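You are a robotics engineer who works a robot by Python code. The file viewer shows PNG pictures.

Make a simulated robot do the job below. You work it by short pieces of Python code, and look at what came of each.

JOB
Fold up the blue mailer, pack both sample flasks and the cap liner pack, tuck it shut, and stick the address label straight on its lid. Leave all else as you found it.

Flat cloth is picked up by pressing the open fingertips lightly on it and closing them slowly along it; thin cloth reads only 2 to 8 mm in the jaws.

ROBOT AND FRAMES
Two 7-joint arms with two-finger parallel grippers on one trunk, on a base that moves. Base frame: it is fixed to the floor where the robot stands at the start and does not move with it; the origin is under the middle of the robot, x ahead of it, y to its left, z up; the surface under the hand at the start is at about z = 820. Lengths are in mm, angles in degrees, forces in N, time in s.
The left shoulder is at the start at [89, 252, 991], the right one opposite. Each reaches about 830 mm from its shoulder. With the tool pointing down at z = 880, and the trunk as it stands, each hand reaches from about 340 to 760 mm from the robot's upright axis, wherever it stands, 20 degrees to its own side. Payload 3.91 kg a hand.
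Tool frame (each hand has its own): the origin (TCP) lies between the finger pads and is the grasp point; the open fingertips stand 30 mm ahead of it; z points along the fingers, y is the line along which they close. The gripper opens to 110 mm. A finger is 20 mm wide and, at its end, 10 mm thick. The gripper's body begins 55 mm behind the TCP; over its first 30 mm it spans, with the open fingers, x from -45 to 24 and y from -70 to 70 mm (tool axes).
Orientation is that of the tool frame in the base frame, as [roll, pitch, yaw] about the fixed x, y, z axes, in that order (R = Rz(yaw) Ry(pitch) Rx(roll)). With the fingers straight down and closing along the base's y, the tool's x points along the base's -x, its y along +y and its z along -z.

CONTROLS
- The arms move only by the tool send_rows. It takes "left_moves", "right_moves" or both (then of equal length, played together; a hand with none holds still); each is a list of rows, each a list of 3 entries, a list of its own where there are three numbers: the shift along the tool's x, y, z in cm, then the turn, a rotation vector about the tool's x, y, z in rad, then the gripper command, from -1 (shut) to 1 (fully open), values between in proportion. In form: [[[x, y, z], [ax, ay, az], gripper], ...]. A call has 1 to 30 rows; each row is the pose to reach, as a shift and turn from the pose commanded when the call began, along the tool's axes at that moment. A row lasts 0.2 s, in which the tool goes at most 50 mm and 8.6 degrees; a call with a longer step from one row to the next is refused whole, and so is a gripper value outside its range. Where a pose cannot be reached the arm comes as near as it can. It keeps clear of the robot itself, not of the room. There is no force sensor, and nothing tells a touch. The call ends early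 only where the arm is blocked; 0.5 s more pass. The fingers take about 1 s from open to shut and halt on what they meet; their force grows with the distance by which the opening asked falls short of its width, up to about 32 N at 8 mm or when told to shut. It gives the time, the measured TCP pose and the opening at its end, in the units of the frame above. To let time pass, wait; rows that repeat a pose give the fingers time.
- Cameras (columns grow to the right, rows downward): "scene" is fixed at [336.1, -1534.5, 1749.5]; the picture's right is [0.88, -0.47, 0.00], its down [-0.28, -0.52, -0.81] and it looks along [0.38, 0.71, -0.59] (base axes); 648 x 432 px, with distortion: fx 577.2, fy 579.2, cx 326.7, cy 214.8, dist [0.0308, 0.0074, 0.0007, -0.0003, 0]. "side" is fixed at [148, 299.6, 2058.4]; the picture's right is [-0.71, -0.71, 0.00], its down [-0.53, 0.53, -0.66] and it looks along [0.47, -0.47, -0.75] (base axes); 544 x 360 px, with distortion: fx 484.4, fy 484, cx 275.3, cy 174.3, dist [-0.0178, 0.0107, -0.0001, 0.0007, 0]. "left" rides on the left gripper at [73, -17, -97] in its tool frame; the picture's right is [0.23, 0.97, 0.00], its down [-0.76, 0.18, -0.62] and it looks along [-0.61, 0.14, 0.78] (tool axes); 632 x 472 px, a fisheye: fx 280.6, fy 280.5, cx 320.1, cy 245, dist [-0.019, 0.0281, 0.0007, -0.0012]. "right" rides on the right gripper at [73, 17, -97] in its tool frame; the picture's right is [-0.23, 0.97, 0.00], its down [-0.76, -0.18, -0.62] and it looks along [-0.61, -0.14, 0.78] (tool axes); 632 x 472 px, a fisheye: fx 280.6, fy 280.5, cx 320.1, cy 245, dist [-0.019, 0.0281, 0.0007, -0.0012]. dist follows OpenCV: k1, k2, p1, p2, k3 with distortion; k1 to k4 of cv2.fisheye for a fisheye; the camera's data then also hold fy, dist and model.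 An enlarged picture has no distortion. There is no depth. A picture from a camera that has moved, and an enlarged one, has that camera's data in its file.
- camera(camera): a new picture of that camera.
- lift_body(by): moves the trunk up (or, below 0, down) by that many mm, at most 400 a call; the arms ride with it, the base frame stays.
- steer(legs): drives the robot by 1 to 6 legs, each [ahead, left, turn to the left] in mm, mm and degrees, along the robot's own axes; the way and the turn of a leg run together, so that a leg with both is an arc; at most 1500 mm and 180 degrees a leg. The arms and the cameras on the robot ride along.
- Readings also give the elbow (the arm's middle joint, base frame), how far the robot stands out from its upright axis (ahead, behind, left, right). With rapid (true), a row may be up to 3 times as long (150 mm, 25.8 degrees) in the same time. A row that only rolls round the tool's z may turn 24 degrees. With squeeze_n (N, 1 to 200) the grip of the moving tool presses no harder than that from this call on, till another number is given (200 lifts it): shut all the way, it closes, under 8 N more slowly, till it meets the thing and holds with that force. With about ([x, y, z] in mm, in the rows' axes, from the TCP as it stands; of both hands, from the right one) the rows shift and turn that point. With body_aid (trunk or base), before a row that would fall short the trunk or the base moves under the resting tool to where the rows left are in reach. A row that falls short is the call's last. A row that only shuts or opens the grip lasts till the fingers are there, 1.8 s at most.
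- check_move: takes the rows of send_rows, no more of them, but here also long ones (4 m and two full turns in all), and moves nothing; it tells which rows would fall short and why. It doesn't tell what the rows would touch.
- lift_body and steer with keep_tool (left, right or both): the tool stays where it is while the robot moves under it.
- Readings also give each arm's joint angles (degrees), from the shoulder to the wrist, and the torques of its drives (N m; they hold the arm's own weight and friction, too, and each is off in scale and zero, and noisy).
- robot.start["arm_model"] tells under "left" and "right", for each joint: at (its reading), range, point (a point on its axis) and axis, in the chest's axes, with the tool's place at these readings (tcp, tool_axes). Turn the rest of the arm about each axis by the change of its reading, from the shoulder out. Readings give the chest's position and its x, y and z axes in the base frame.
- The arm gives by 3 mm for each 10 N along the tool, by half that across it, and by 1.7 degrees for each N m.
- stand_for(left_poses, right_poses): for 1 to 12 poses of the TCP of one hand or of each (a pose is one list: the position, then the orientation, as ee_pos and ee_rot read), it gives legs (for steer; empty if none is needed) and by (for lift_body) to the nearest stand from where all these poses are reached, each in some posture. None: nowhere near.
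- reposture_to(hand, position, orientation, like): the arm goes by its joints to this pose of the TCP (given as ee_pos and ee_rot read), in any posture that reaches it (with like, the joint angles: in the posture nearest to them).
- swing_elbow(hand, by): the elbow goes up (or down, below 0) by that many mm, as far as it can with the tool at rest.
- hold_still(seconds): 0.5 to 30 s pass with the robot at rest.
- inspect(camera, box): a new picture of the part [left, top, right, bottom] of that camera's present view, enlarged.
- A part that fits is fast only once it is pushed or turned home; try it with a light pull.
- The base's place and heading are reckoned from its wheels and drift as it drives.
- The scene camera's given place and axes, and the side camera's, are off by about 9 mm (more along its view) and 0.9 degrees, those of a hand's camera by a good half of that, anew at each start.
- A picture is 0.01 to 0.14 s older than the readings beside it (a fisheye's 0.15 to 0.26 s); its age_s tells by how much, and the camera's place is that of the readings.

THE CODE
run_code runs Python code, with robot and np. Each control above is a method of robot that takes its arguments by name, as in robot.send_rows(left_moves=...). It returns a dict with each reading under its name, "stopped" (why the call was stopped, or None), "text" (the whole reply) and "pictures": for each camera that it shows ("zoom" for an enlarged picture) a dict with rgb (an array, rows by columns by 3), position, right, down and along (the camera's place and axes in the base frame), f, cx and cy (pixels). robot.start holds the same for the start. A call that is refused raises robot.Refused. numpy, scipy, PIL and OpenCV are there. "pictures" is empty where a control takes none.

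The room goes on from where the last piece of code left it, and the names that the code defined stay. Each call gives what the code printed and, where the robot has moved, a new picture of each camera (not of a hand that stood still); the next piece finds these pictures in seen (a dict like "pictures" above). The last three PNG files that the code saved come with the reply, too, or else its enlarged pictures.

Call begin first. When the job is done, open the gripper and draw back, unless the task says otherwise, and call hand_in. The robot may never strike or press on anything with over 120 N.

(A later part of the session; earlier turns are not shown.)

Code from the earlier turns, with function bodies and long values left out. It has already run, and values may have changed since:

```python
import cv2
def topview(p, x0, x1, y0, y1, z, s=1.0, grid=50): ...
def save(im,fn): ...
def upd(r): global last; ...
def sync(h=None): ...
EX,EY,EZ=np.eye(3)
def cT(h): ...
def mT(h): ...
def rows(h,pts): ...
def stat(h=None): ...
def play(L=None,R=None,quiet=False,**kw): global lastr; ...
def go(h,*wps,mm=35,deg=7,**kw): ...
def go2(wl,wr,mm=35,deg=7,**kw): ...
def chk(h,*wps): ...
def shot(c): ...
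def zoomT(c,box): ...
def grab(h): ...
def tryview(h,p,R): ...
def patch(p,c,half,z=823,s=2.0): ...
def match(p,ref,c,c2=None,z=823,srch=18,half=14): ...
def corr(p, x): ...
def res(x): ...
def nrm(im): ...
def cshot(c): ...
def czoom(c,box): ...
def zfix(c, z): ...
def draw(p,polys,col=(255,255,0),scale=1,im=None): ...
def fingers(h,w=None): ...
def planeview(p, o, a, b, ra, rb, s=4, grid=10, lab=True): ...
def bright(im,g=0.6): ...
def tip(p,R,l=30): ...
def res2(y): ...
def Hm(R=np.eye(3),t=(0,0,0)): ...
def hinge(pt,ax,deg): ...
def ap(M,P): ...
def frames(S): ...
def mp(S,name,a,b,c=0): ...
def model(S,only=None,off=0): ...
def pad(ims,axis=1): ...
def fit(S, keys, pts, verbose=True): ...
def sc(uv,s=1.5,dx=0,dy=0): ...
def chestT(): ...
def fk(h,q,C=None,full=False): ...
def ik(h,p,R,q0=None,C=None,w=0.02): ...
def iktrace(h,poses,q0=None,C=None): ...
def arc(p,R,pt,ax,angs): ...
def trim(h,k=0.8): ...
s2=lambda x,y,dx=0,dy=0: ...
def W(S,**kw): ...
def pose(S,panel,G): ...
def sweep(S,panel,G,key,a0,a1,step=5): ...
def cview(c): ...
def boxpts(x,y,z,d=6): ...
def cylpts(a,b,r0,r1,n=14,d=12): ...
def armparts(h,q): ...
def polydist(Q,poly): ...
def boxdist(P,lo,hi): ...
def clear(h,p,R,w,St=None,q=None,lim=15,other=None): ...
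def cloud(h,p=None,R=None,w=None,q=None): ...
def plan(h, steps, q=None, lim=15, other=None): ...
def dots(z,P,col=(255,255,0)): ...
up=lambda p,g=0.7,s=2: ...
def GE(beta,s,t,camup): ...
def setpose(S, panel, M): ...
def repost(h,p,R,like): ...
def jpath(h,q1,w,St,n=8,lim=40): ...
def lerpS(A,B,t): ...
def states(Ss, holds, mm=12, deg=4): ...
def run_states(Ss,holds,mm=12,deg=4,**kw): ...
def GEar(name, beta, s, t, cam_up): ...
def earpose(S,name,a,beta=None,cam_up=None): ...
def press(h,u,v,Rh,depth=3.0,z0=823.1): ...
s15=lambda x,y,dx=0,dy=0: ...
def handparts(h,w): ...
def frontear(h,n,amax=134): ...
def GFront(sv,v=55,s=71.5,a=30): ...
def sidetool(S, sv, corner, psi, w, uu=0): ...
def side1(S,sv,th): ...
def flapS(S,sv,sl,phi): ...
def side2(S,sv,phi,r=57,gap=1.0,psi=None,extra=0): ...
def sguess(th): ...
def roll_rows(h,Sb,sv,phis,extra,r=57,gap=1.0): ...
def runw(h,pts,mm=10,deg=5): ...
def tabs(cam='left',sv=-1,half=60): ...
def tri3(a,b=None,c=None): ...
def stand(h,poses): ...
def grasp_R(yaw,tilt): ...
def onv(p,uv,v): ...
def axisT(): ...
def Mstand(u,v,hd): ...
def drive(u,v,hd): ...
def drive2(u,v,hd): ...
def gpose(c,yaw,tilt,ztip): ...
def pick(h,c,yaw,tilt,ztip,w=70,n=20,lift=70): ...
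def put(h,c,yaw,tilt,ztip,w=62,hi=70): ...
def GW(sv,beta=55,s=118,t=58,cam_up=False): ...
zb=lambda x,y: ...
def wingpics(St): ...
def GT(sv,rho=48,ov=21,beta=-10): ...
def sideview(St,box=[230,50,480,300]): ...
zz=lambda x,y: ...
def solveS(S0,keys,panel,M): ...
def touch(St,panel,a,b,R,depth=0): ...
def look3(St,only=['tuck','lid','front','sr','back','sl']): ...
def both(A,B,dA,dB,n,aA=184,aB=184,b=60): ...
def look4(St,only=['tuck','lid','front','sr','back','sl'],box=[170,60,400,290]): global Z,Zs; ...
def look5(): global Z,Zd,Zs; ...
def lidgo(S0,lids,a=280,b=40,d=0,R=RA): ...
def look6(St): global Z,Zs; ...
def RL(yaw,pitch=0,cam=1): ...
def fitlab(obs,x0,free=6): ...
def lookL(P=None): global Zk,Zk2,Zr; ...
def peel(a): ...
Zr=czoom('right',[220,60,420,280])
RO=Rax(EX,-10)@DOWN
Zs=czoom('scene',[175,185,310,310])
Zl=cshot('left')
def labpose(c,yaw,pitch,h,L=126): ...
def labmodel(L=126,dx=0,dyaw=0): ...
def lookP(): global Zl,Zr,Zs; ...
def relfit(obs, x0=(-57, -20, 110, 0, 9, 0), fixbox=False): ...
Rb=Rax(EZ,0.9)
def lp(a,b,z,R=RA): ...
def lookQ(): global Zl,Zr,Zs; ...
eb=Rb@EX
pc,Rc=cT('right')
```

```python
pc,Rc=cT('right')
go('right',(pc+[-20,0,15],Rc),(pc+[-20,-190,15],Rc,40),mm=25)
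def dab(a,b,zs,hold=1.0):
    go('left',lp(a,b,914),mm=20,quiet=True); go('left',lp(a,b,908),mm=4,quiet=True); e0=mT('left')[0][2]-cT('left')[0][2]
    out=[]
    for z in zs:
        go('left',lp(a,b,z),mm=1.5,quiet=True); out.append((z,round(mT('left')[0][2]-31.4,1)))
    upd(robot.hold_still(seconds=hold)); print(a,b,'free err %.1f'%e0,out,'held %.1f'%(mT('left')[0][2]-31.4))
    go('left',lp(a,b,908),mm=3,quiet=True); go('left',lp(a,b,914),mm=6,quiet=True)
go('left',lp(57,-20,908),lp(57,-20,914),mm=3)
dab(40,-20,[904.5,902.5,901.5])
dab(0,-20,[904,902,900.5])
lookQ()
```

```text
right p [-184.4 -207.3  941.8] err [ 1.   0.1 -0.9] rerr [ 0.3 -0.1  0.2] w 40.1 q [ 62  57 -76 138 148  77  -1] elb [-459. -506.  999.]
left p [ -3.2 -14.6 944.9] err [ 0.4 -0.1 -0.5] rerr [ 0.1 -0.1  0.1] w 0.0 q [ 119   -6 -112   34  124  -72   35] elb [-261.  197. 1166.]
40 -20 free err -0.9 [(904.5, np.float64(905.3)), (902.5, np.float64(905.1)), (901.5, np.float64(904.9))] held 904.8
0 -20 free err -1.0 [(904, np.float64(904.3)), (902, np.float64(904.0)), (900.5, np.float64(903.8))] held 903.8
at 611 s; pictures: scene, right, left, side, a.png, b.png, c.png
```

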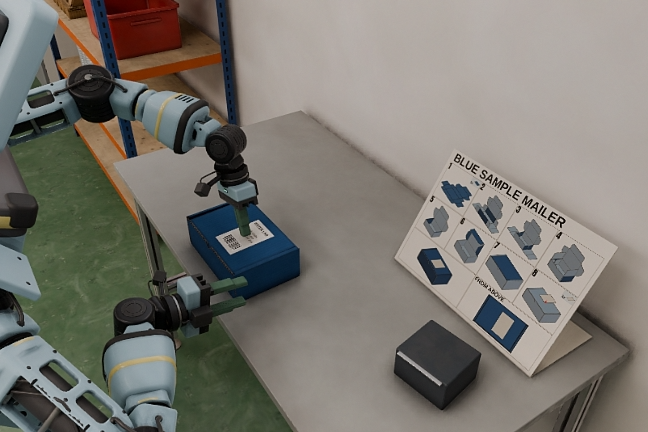

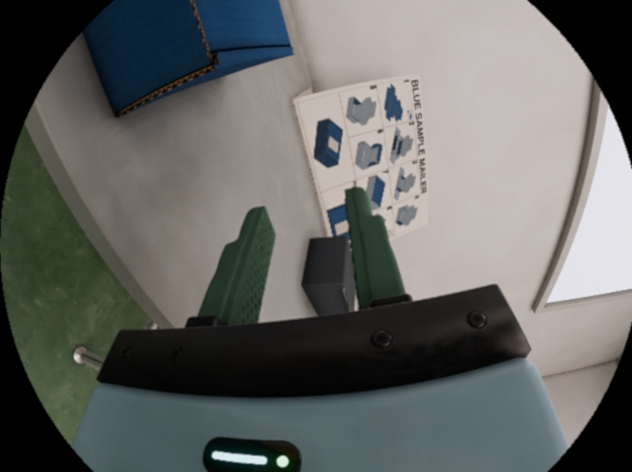

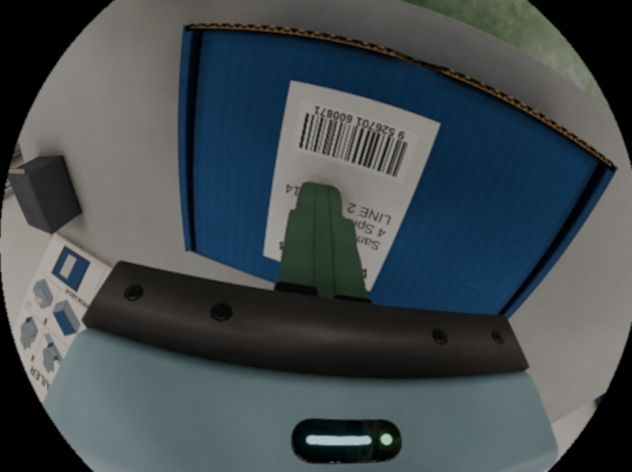

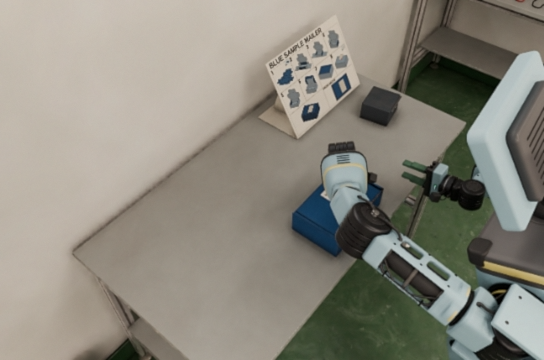

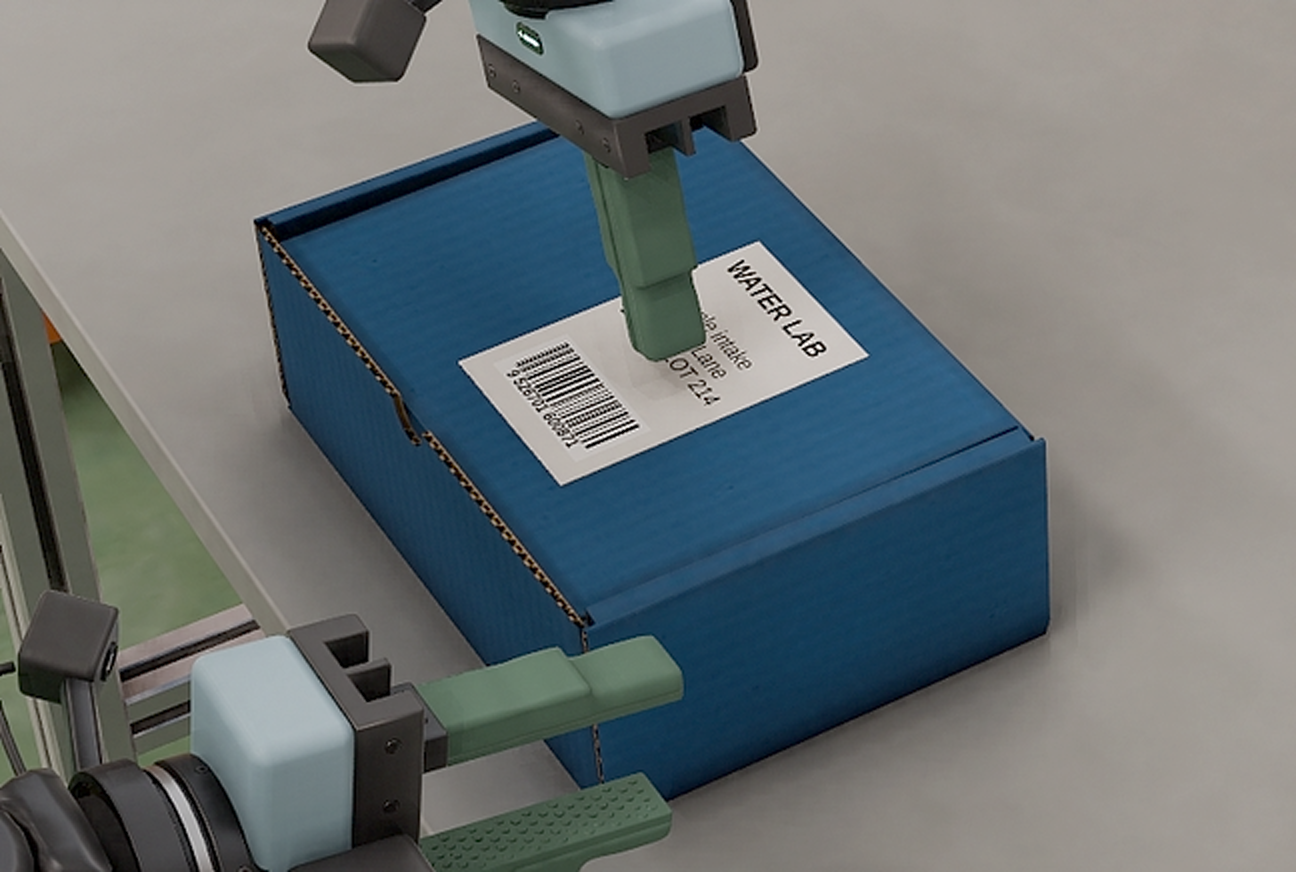

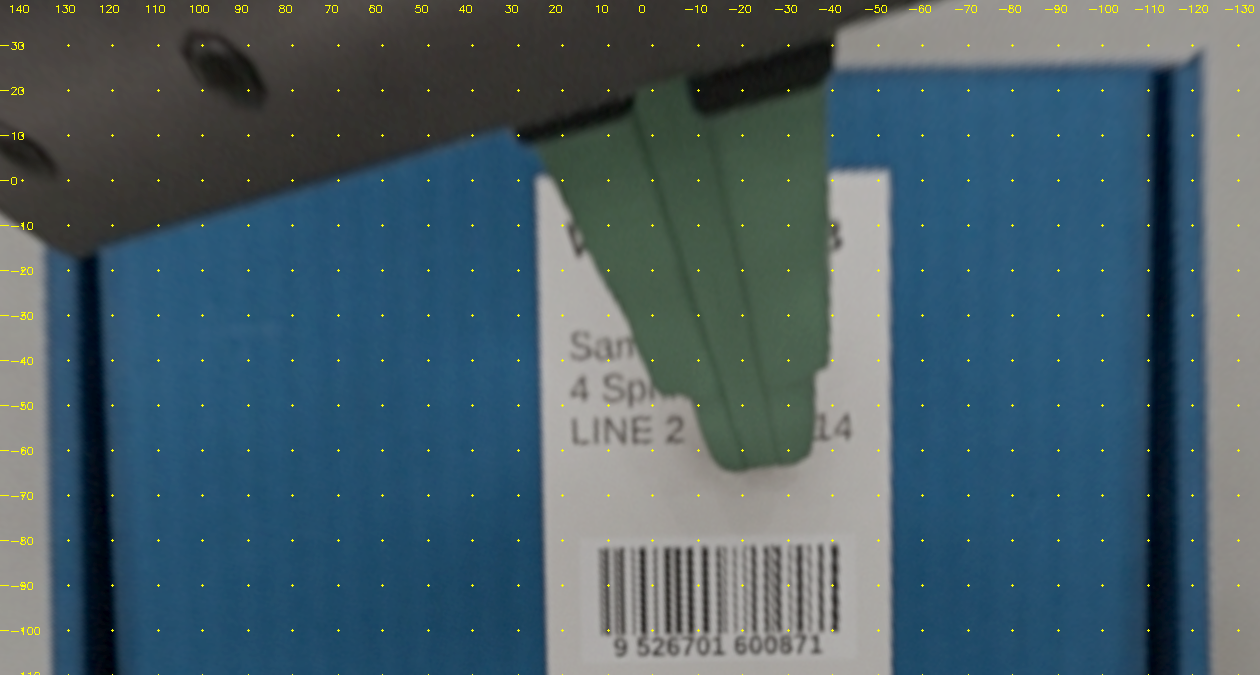

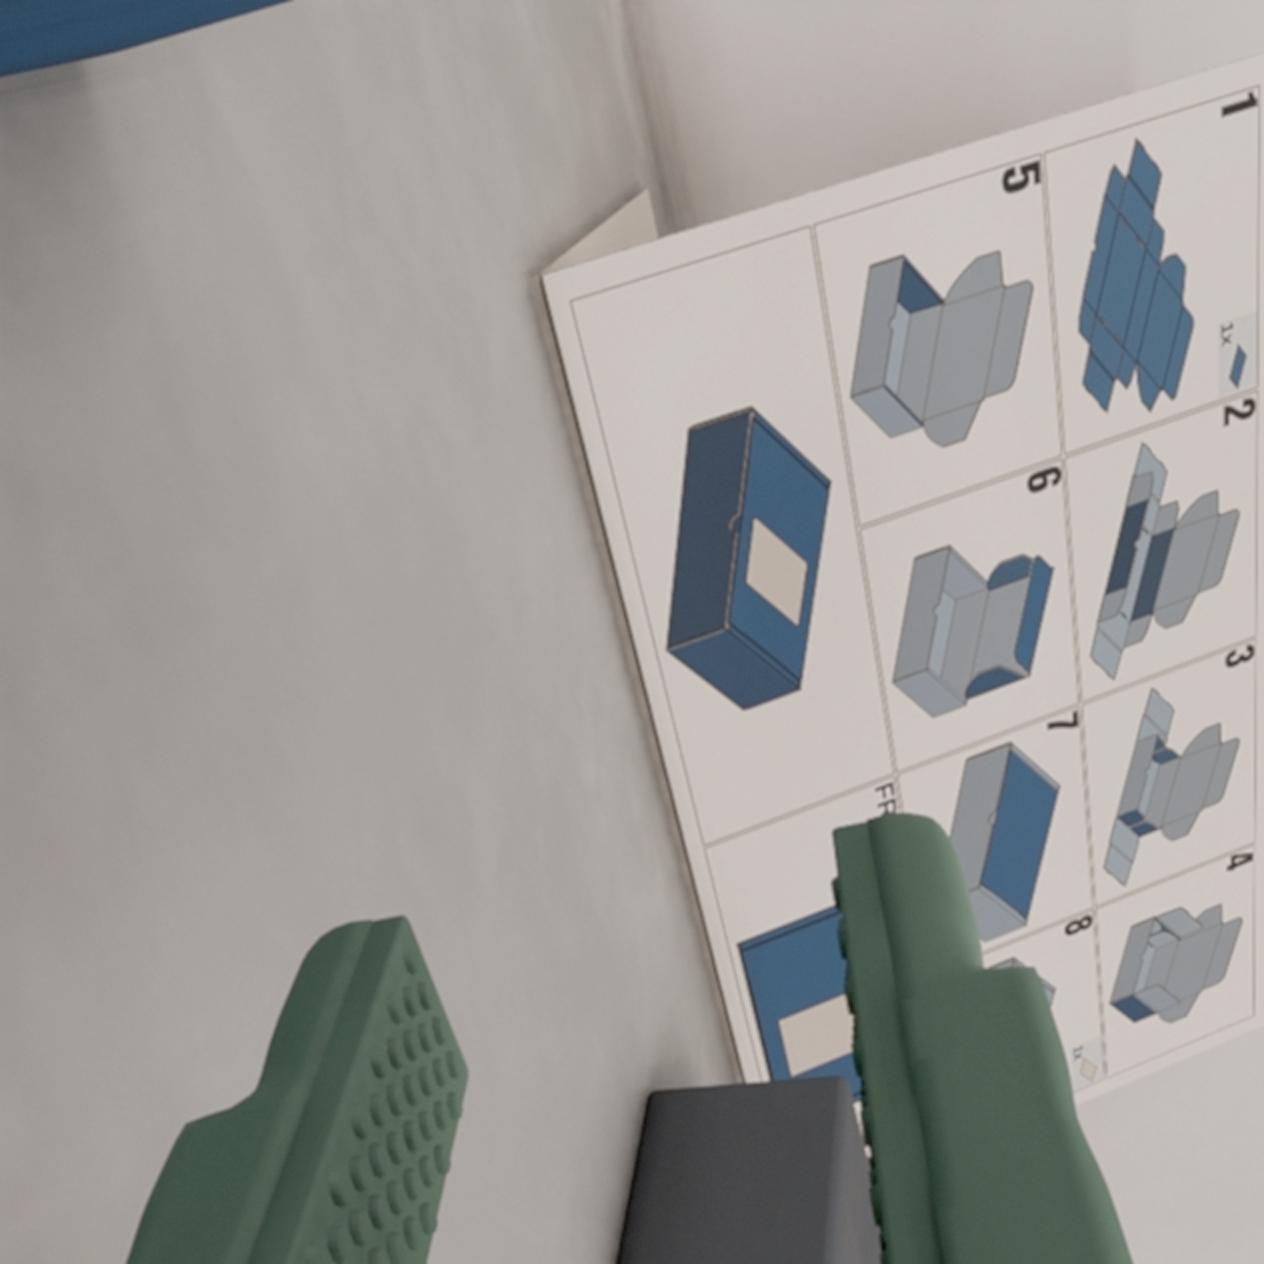

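```python
for a,b in[(-42,-20),(-44,6),(0,6),(44,6),(44,-46),(0,-46),(-44,-46)]:
    zs=904.3+a*0.025
    dab(a,b,[zs-1,zs-3.3],hold=0.7)
go('left',lp(-20,0,960),([-35,20,1050],RO,110),mm=25)
Zs=czoom('scene',[175,185,310,310]); save(up(Zs,.7,2),'a.png')
Zl=czoom('left',[180,0,510,250]); save(bright(topview(Zl,-165,45,-140,150,905,4,20),.7),'b.png')
```

```text
-42 -20 free err -1.1 [(902.25, np.float64(902.5)), (899.95, np.float64(902.1))] held 902.0
-44 6 free err -0.9 [(902.1999999999999, np.float64(902.5)), (899.9, np.float64(902.0))] held 902.0
0 6 free err -1.6 [(903.3, np.float64(904.2)), (901.0, np.float64(903.8))] held 903.7
44 6 free err -1.2 [(904.4, np.float64(905.1)), (902.1, np.float64(904.7))] held 904.7
44 -46 free err -0.7 [(904.4, np.float64(905.4)), (902.1, np.float64(905.0))] held 905.0
0 -46 free err -1.2 [(903.3, np.float64(904.3)), (901.0, np.float64(903.9))] held 903.8
-44 -46 free err -0.6 [(902.1999999999999, np.float64(903.4)), (899.9, np.float64(902.9))] held 902.5
left p [ -34.3   21.3 1050. ] err [ 0.7  1.3 -0. ] rerr [-0.   0.2  0.2] w 110.0 q [ 135    2 -115   53  127  -77   44] elb [-270.  251. 1255.]
at 652 s; pictures: scene, left, side, a.png, b.png
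```

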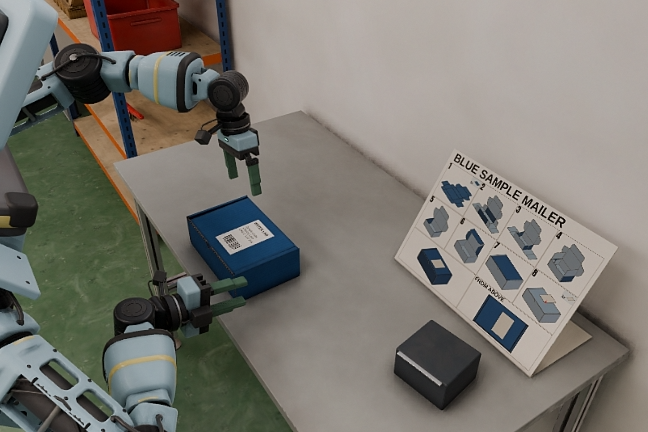

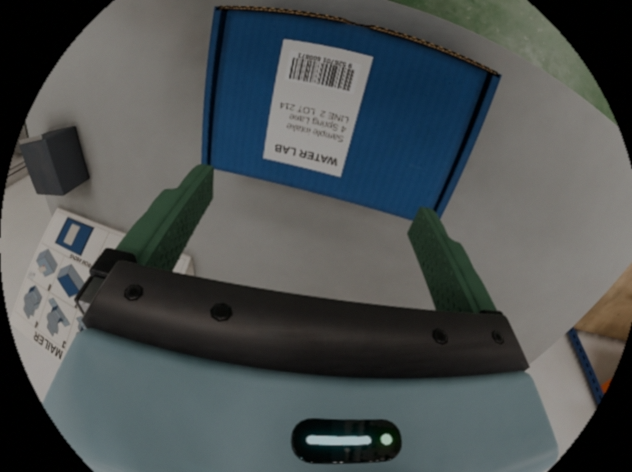

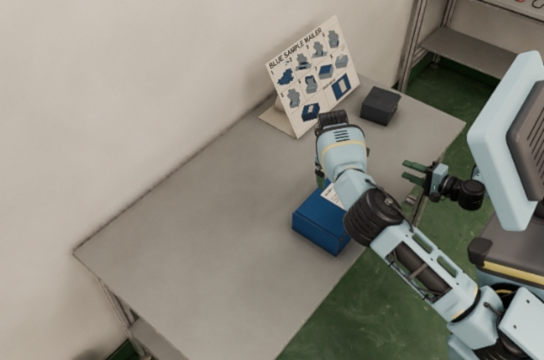

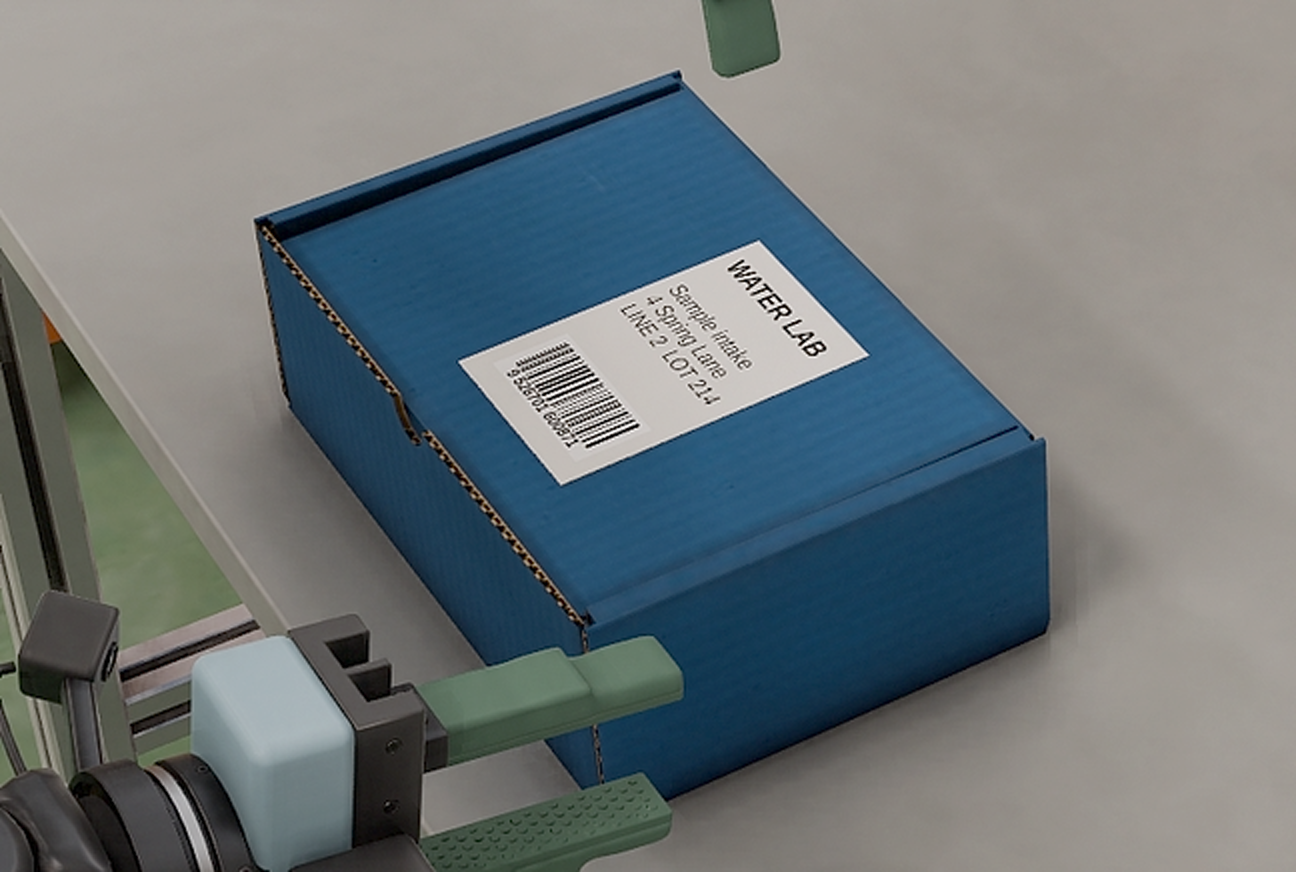

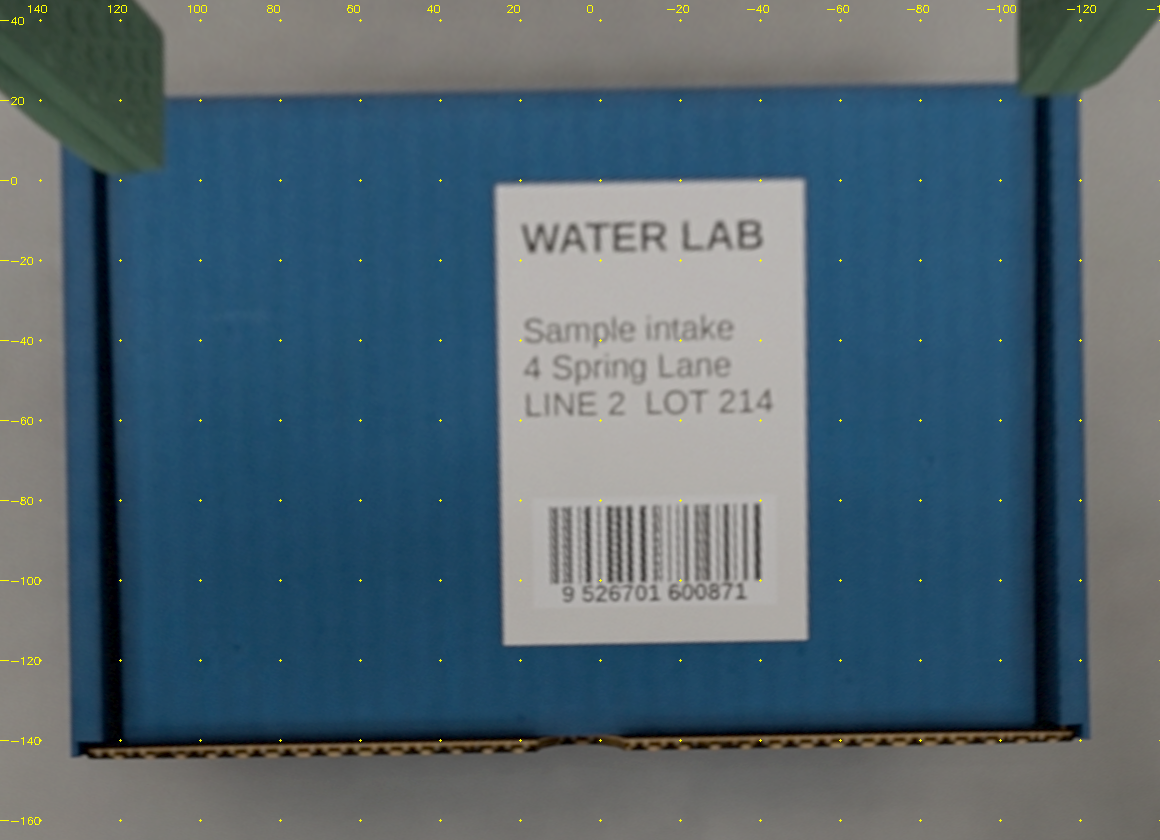

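```python
tv0=bright(topview(Zl,-165,45,-140,150,905,4,20),.7)
go('left',(*lp(20,-16,960),0),mm=25); go('left',lp(20,-16,914),mm=15,quiet=True); go('left',lp(20,-16,908),mm=4,quiet=True); go('left',lp(20,-16,903.6),mm=1.5)
Za=czoom('scene',[175,185,310,310])
go('left',lp(20,-24,903.6),mm=1.5)
Zb=czoom('scene',[175,185,310,310])
go('left',lp(20,-24,908),mm=2,quiet=True); go('left',lp(20,-24,930),([-35,20,1050],RO,110),mm=25)
save(np.hstack([up(Za,.7,1.3)[:,130:730],up(Zb,.7,1.3)[:,130:730]]),'a.png')
Zl=czoom('left',[180,0,510,250]); save(bright(topview(Zl,-165,45,-140,150,905,4,20),.7),'b.png')
```

```text
left p [-39.7 -11.4 991.5] err [ 0.9 -0.3  0.1] rerr [-0.   0.2  0.1] w 0.0 q [ 128    2 -113   55  125  -69   46] elb [-261.  247. 1219.]
left p [-40.6  -9.9 935. ] err [ 0.1  1.2 -0. ] rerr [-0.   0.1  0.1] w 0.0 q [ 123    1 -115   55  123  -64   45] elb [-257.  246. 1187.]
left p [-39.4 -18.2 935.3] err [1.1 0.9 0.3] rerr [0.1 0.1 0.1] w 0.0 q [ 122    0 -115   53  122  -64   45] elb [-260.  237. 1187.]
left p [ -34.2   21.2 1049.3] err [ 0.8  1.2 -0.7] rerr [-0.2  0.2  0.2] w 109.3 q [ 133    3 -111   53  123  -79   44] elb [-268.  256. 1245.]
at 659 s; pictures: scene, side, a.png, b.png
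```

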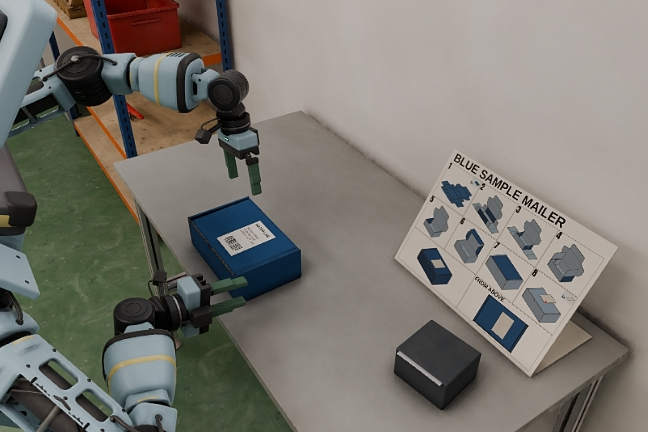

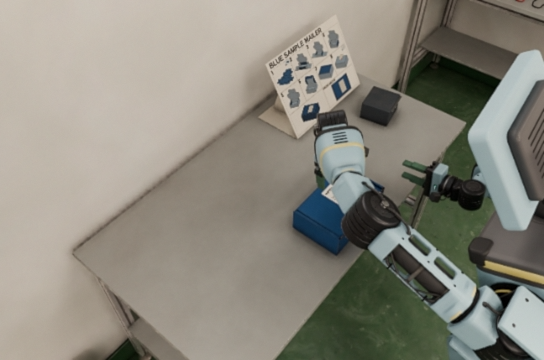

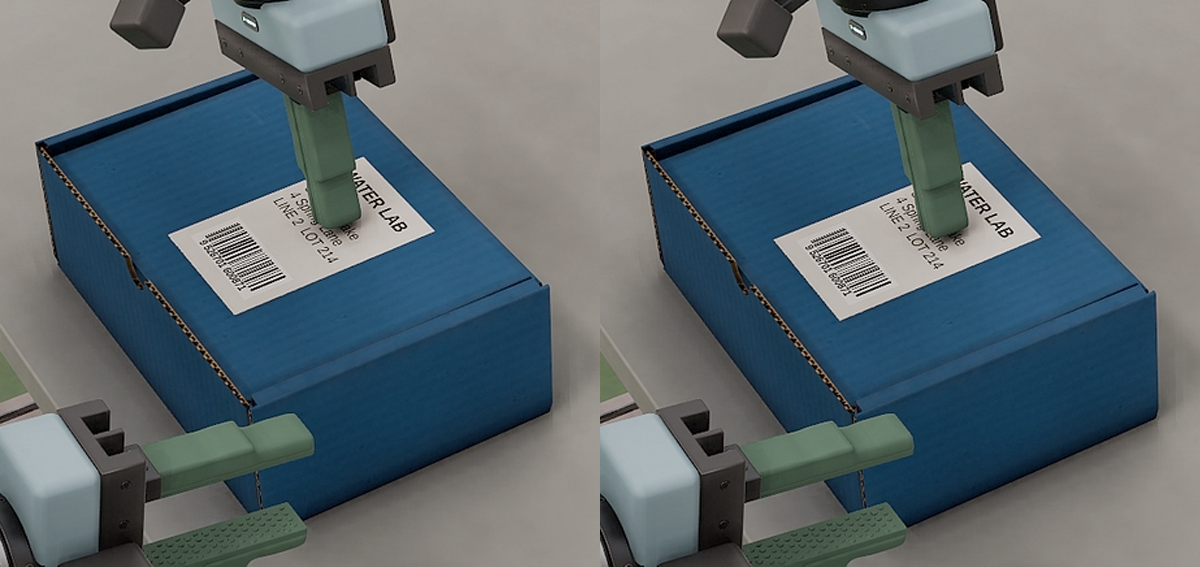

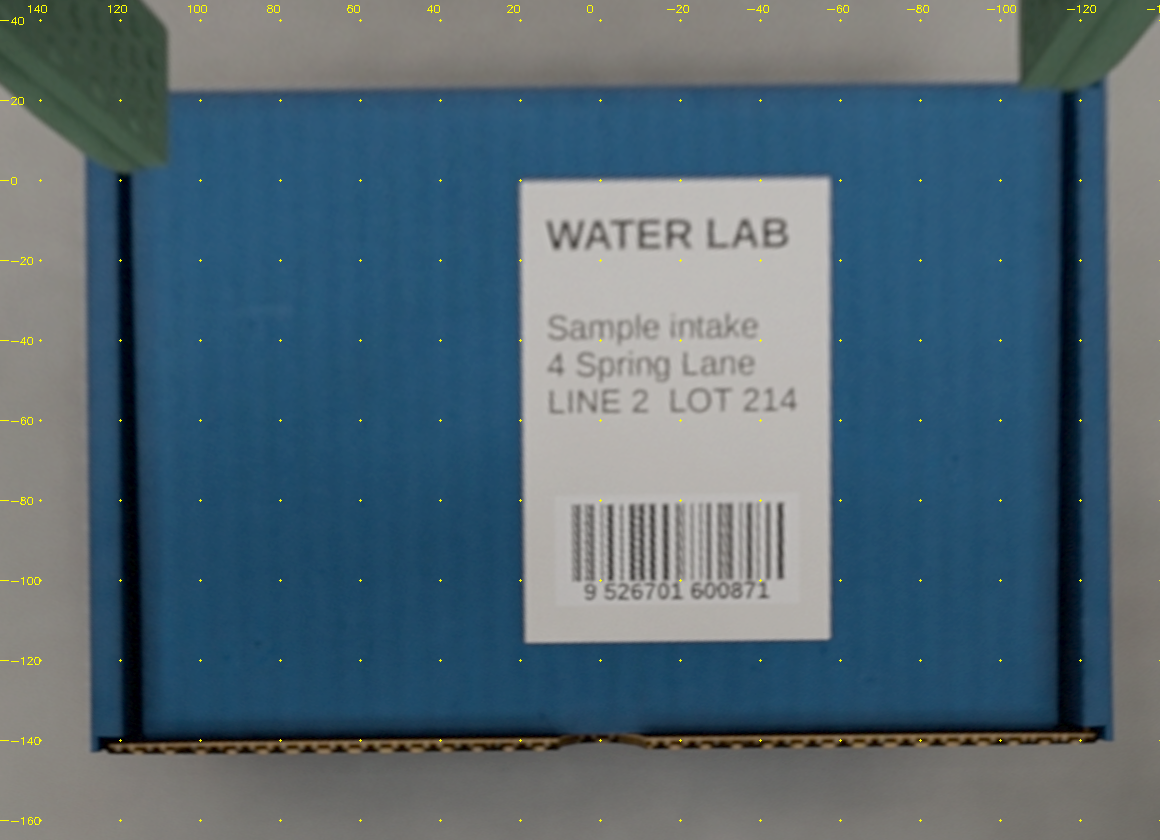

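```python
pr,Rr=cT('right')
wl=[([-120,200,1100],RO,110)]; wr=[(pr+[0,-60,100],RL(0,30,1),110)]
chk('left',*wl); chk('right',*wr)
go2(wl,wr,mm=30)
drive(-780,10,0)
Za=czoom('scene',[175,185,310,310])
upd(robot.hold_still(seconds=20))
Zb=czoom('scene',[175,185,310,310]); Zd=czoom('side',[280,160,400,265])
d=np.abs(cv2.GaussianBlur(Za['rgb'],(5,5),0).astype(int)-cv2.GaussianBlur(Zb['rgb'],(5,5),0)).max(2); print('change',d.max(),(d>20).sum())
save(up(Zb,.7,2),'a.png'); save(up(Zd,.7,2),'b.png')
s0=robot.start['pictures']['scene']['rgb']; s1=robot.camera(camera='scene')['pictures']['scene']['rgb']
save(np.hstack([s0,s1]),'c.png')
```

```text
left every row is in reach
right right hand would fall short: row 1 (row 1: joint 4, 5 at its end (1 is at the shoulder); short by 81.0 mm and 15.0 degrees; the last pose is in reach with the trunk moved by 50.0 mm; with body_aid the robot looks for a place from which the rows are in reach)
left p [ -57.5   72.8 1063.9] err [  62.5 -127.2  -36.1] rerr [0.1 0.  0.2] w 109.3 q [ 139   13 -114   68  125  -76   47] elb [-283.  314. 1275.]
right p [-184.1 -227.9  972.1] err [  1.2  39.5 -70.6] rerr [  0.1 -14.9   0.3] w 110.1 q [ 61  61 -64 144 164  77  -9] elb [-472. -517. 1009.]
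(array([-776.6,    6.4,    0. ]), np.float64(0.27499999999999947))
change 51 271
at 683 s; pictures: scene, right, left, side, a.png, b.png, c.png
```

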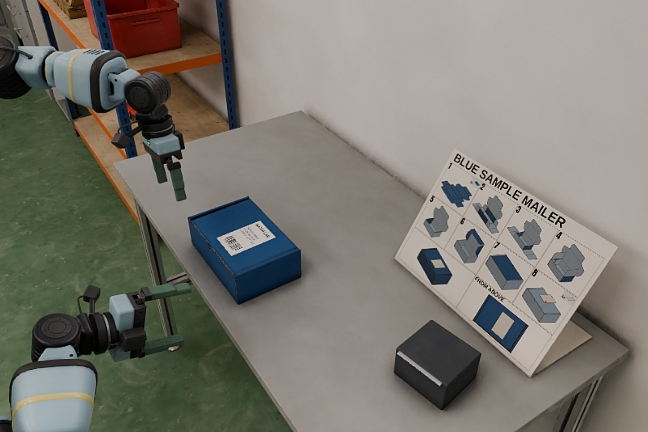

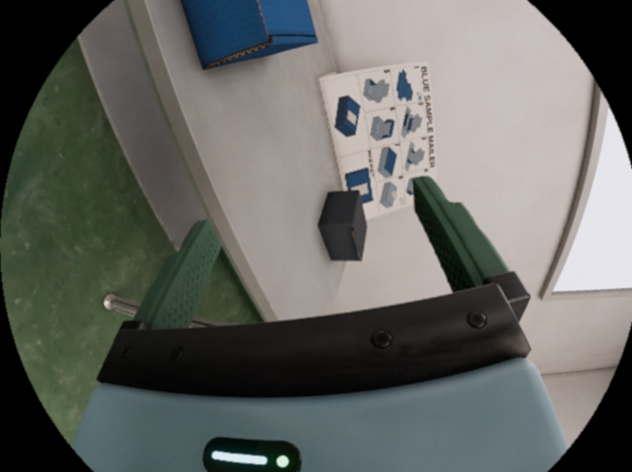

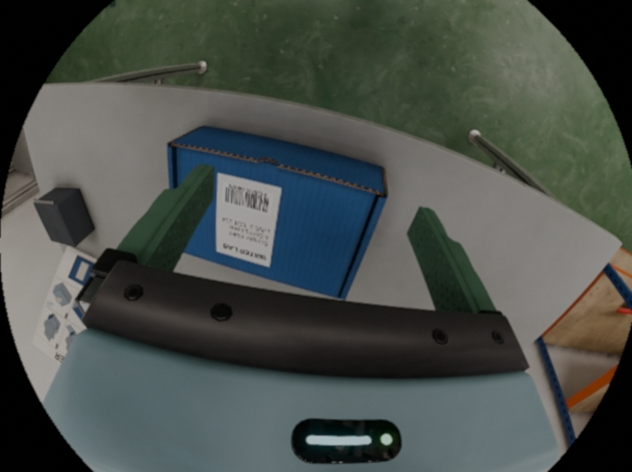

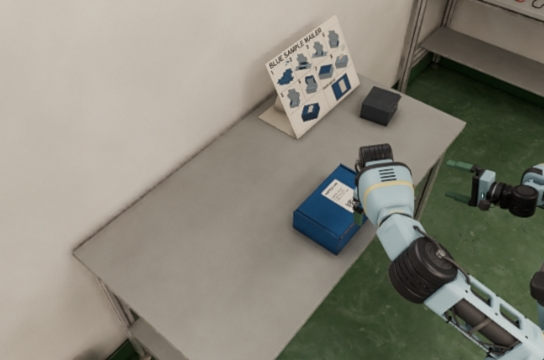

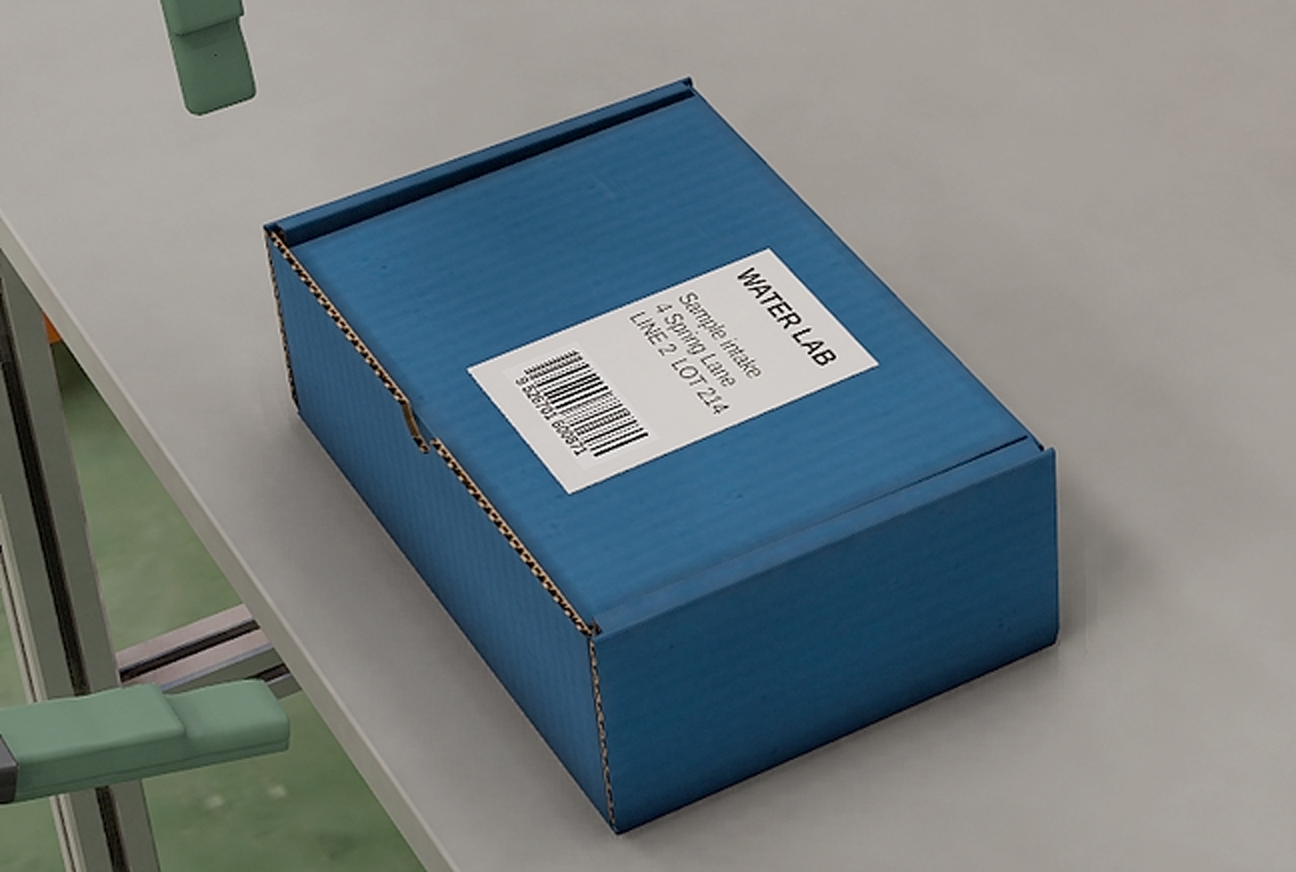

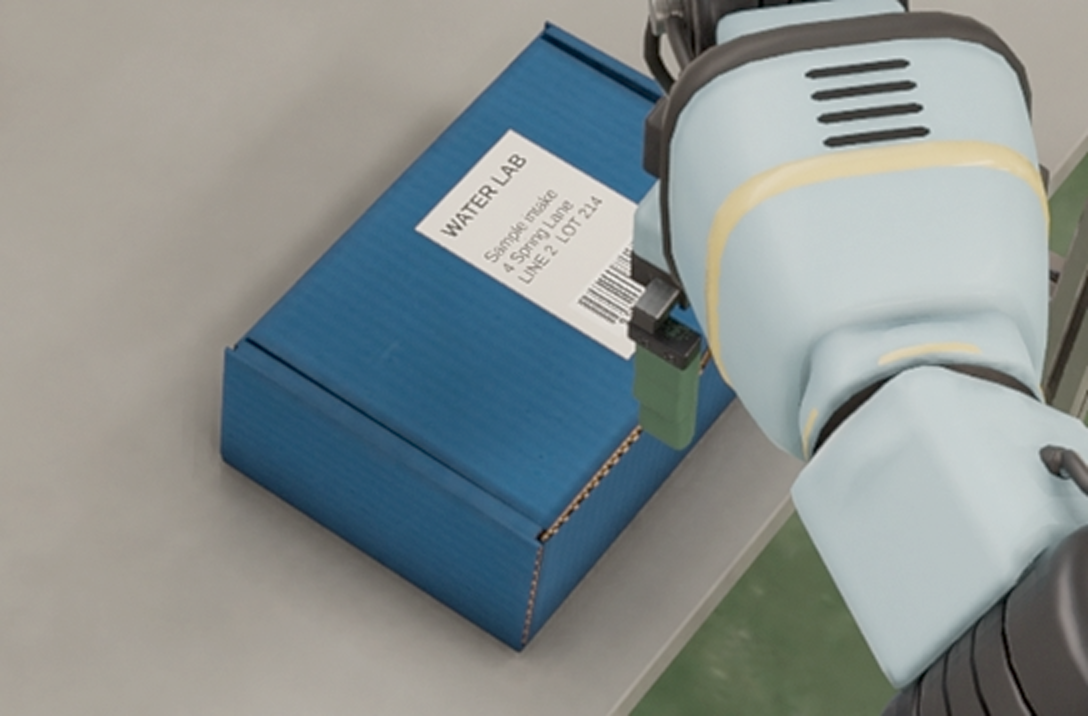

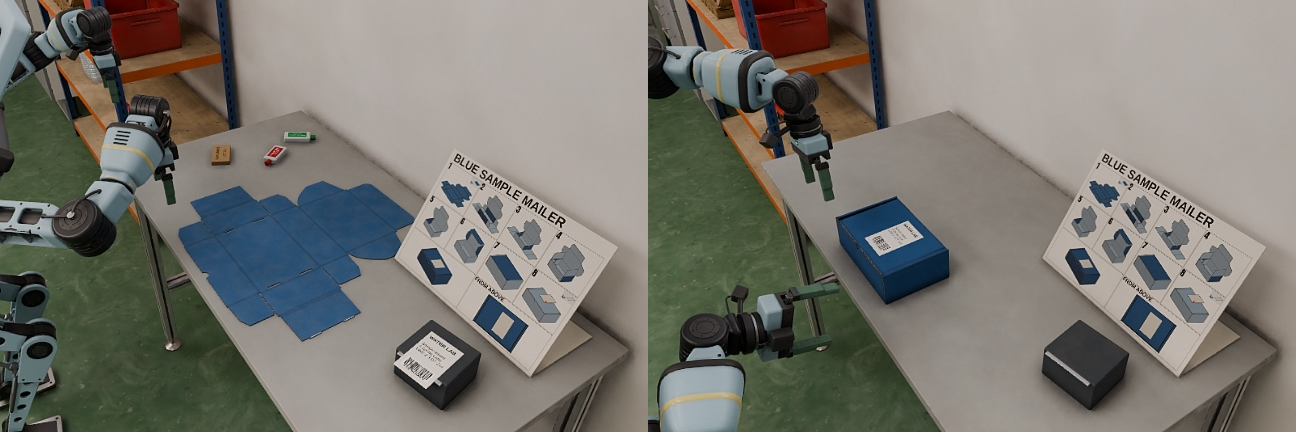

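```python
ys,xs=np.nonzero(d>20); print(xs.min(),xs.max(),ys.min(),ys.max())
sync(); p,R=cT('left'); go('left',(p+[-20,120,30],R,110))
drive(-840,6,0)
upd(robot.hold_still(seconds=10))
Zc=czoom('scene',[175,185,310,310])
d2=np.abs(cv2.GaussianBlur(Zc['rgb'],(5,5),0).astype(int)-cv2.GaussianBlur(Za['rgb'],(5,5),0)).max(2)
print('box region change',(d2[30:425,150:540]>20).sum(),(d[30:425,150:540]>20).sum())
save(np.hstack([bright(Zc['rgb'],.7),np.repeat(np.clip(d2*4,0,255).astype(np.uint8)[...,None],3,2)]),'a.png')
stat('left'); stat('right')
```

```text
0 129 0 367
left p [-205.5  189.3 1095.4] err [ 1.3 -0.5  1.9] rerr [ 0.  -0.   0.1] w 109.3 q [ 144   31 -116   80  124  -79   42] elb [-451.  410. 1290.]
(array([-840.9,    7.4,    0. ]), np.float64(-0.22500000000000053))
box region change 6610 0
left p [-267.2  186.  1095.1] err [ 2.   0.9 -0.5] rerr [0. 0. 0.] w 109.3 q [ 144   31 -116   80  124  -79   42] elb [-514.  409. 1291.]
right p [-376.8 -233.1  971.6] err [ 1.   0.6 -0.3] rerr [-0.   0.1 -0. ] w 110.1 q [ 60  61 -64 143 163  76  -9] elb [-665. -522. 1014.]
at 696 s; pictures: scene, right, left, side, a.png
```

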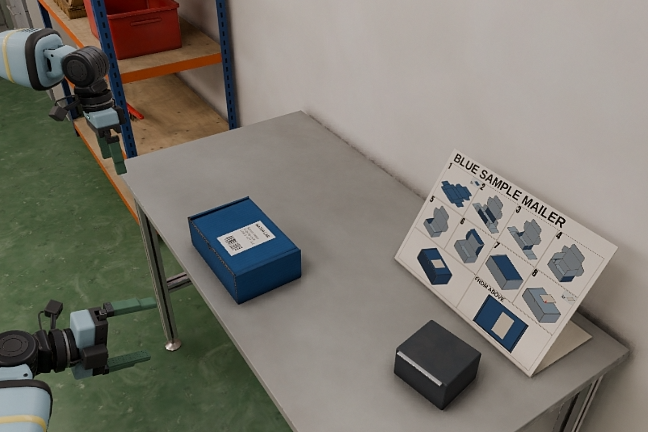

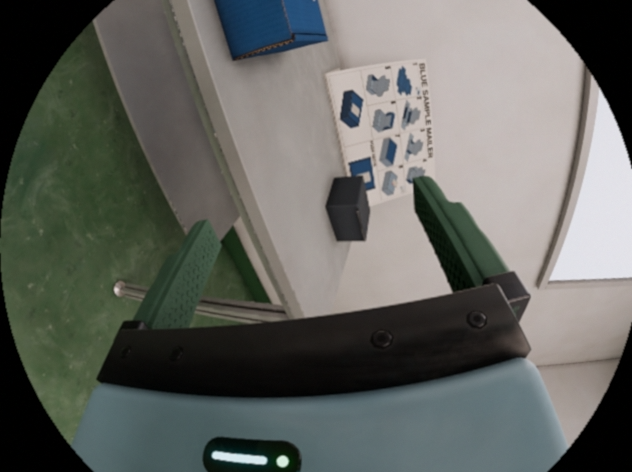

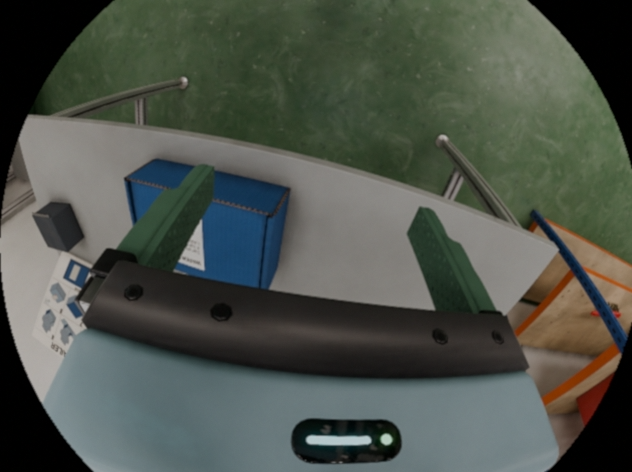

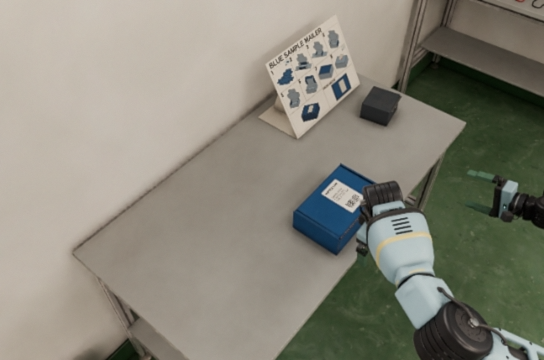

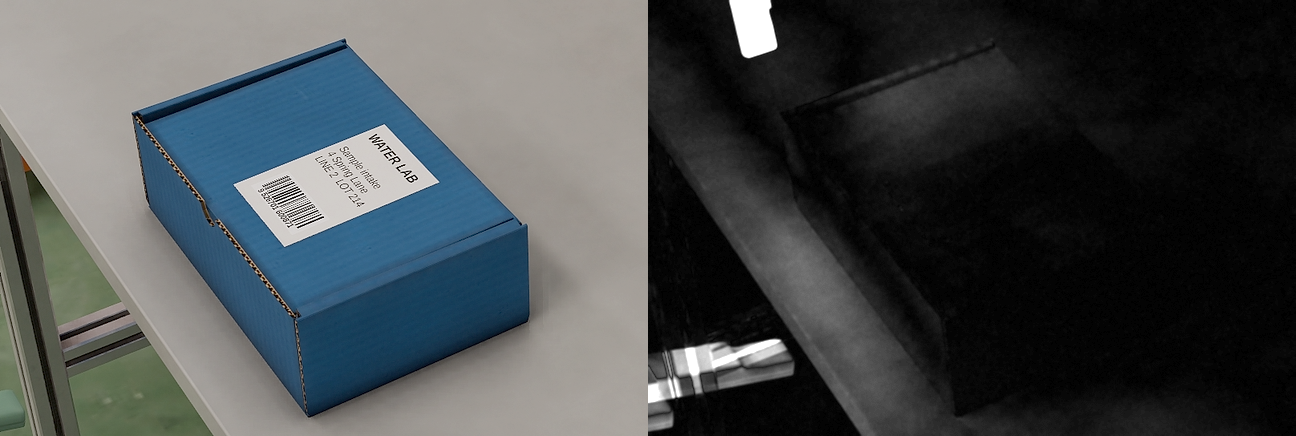

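Request:
hand_in()

```text
Handed in.
```

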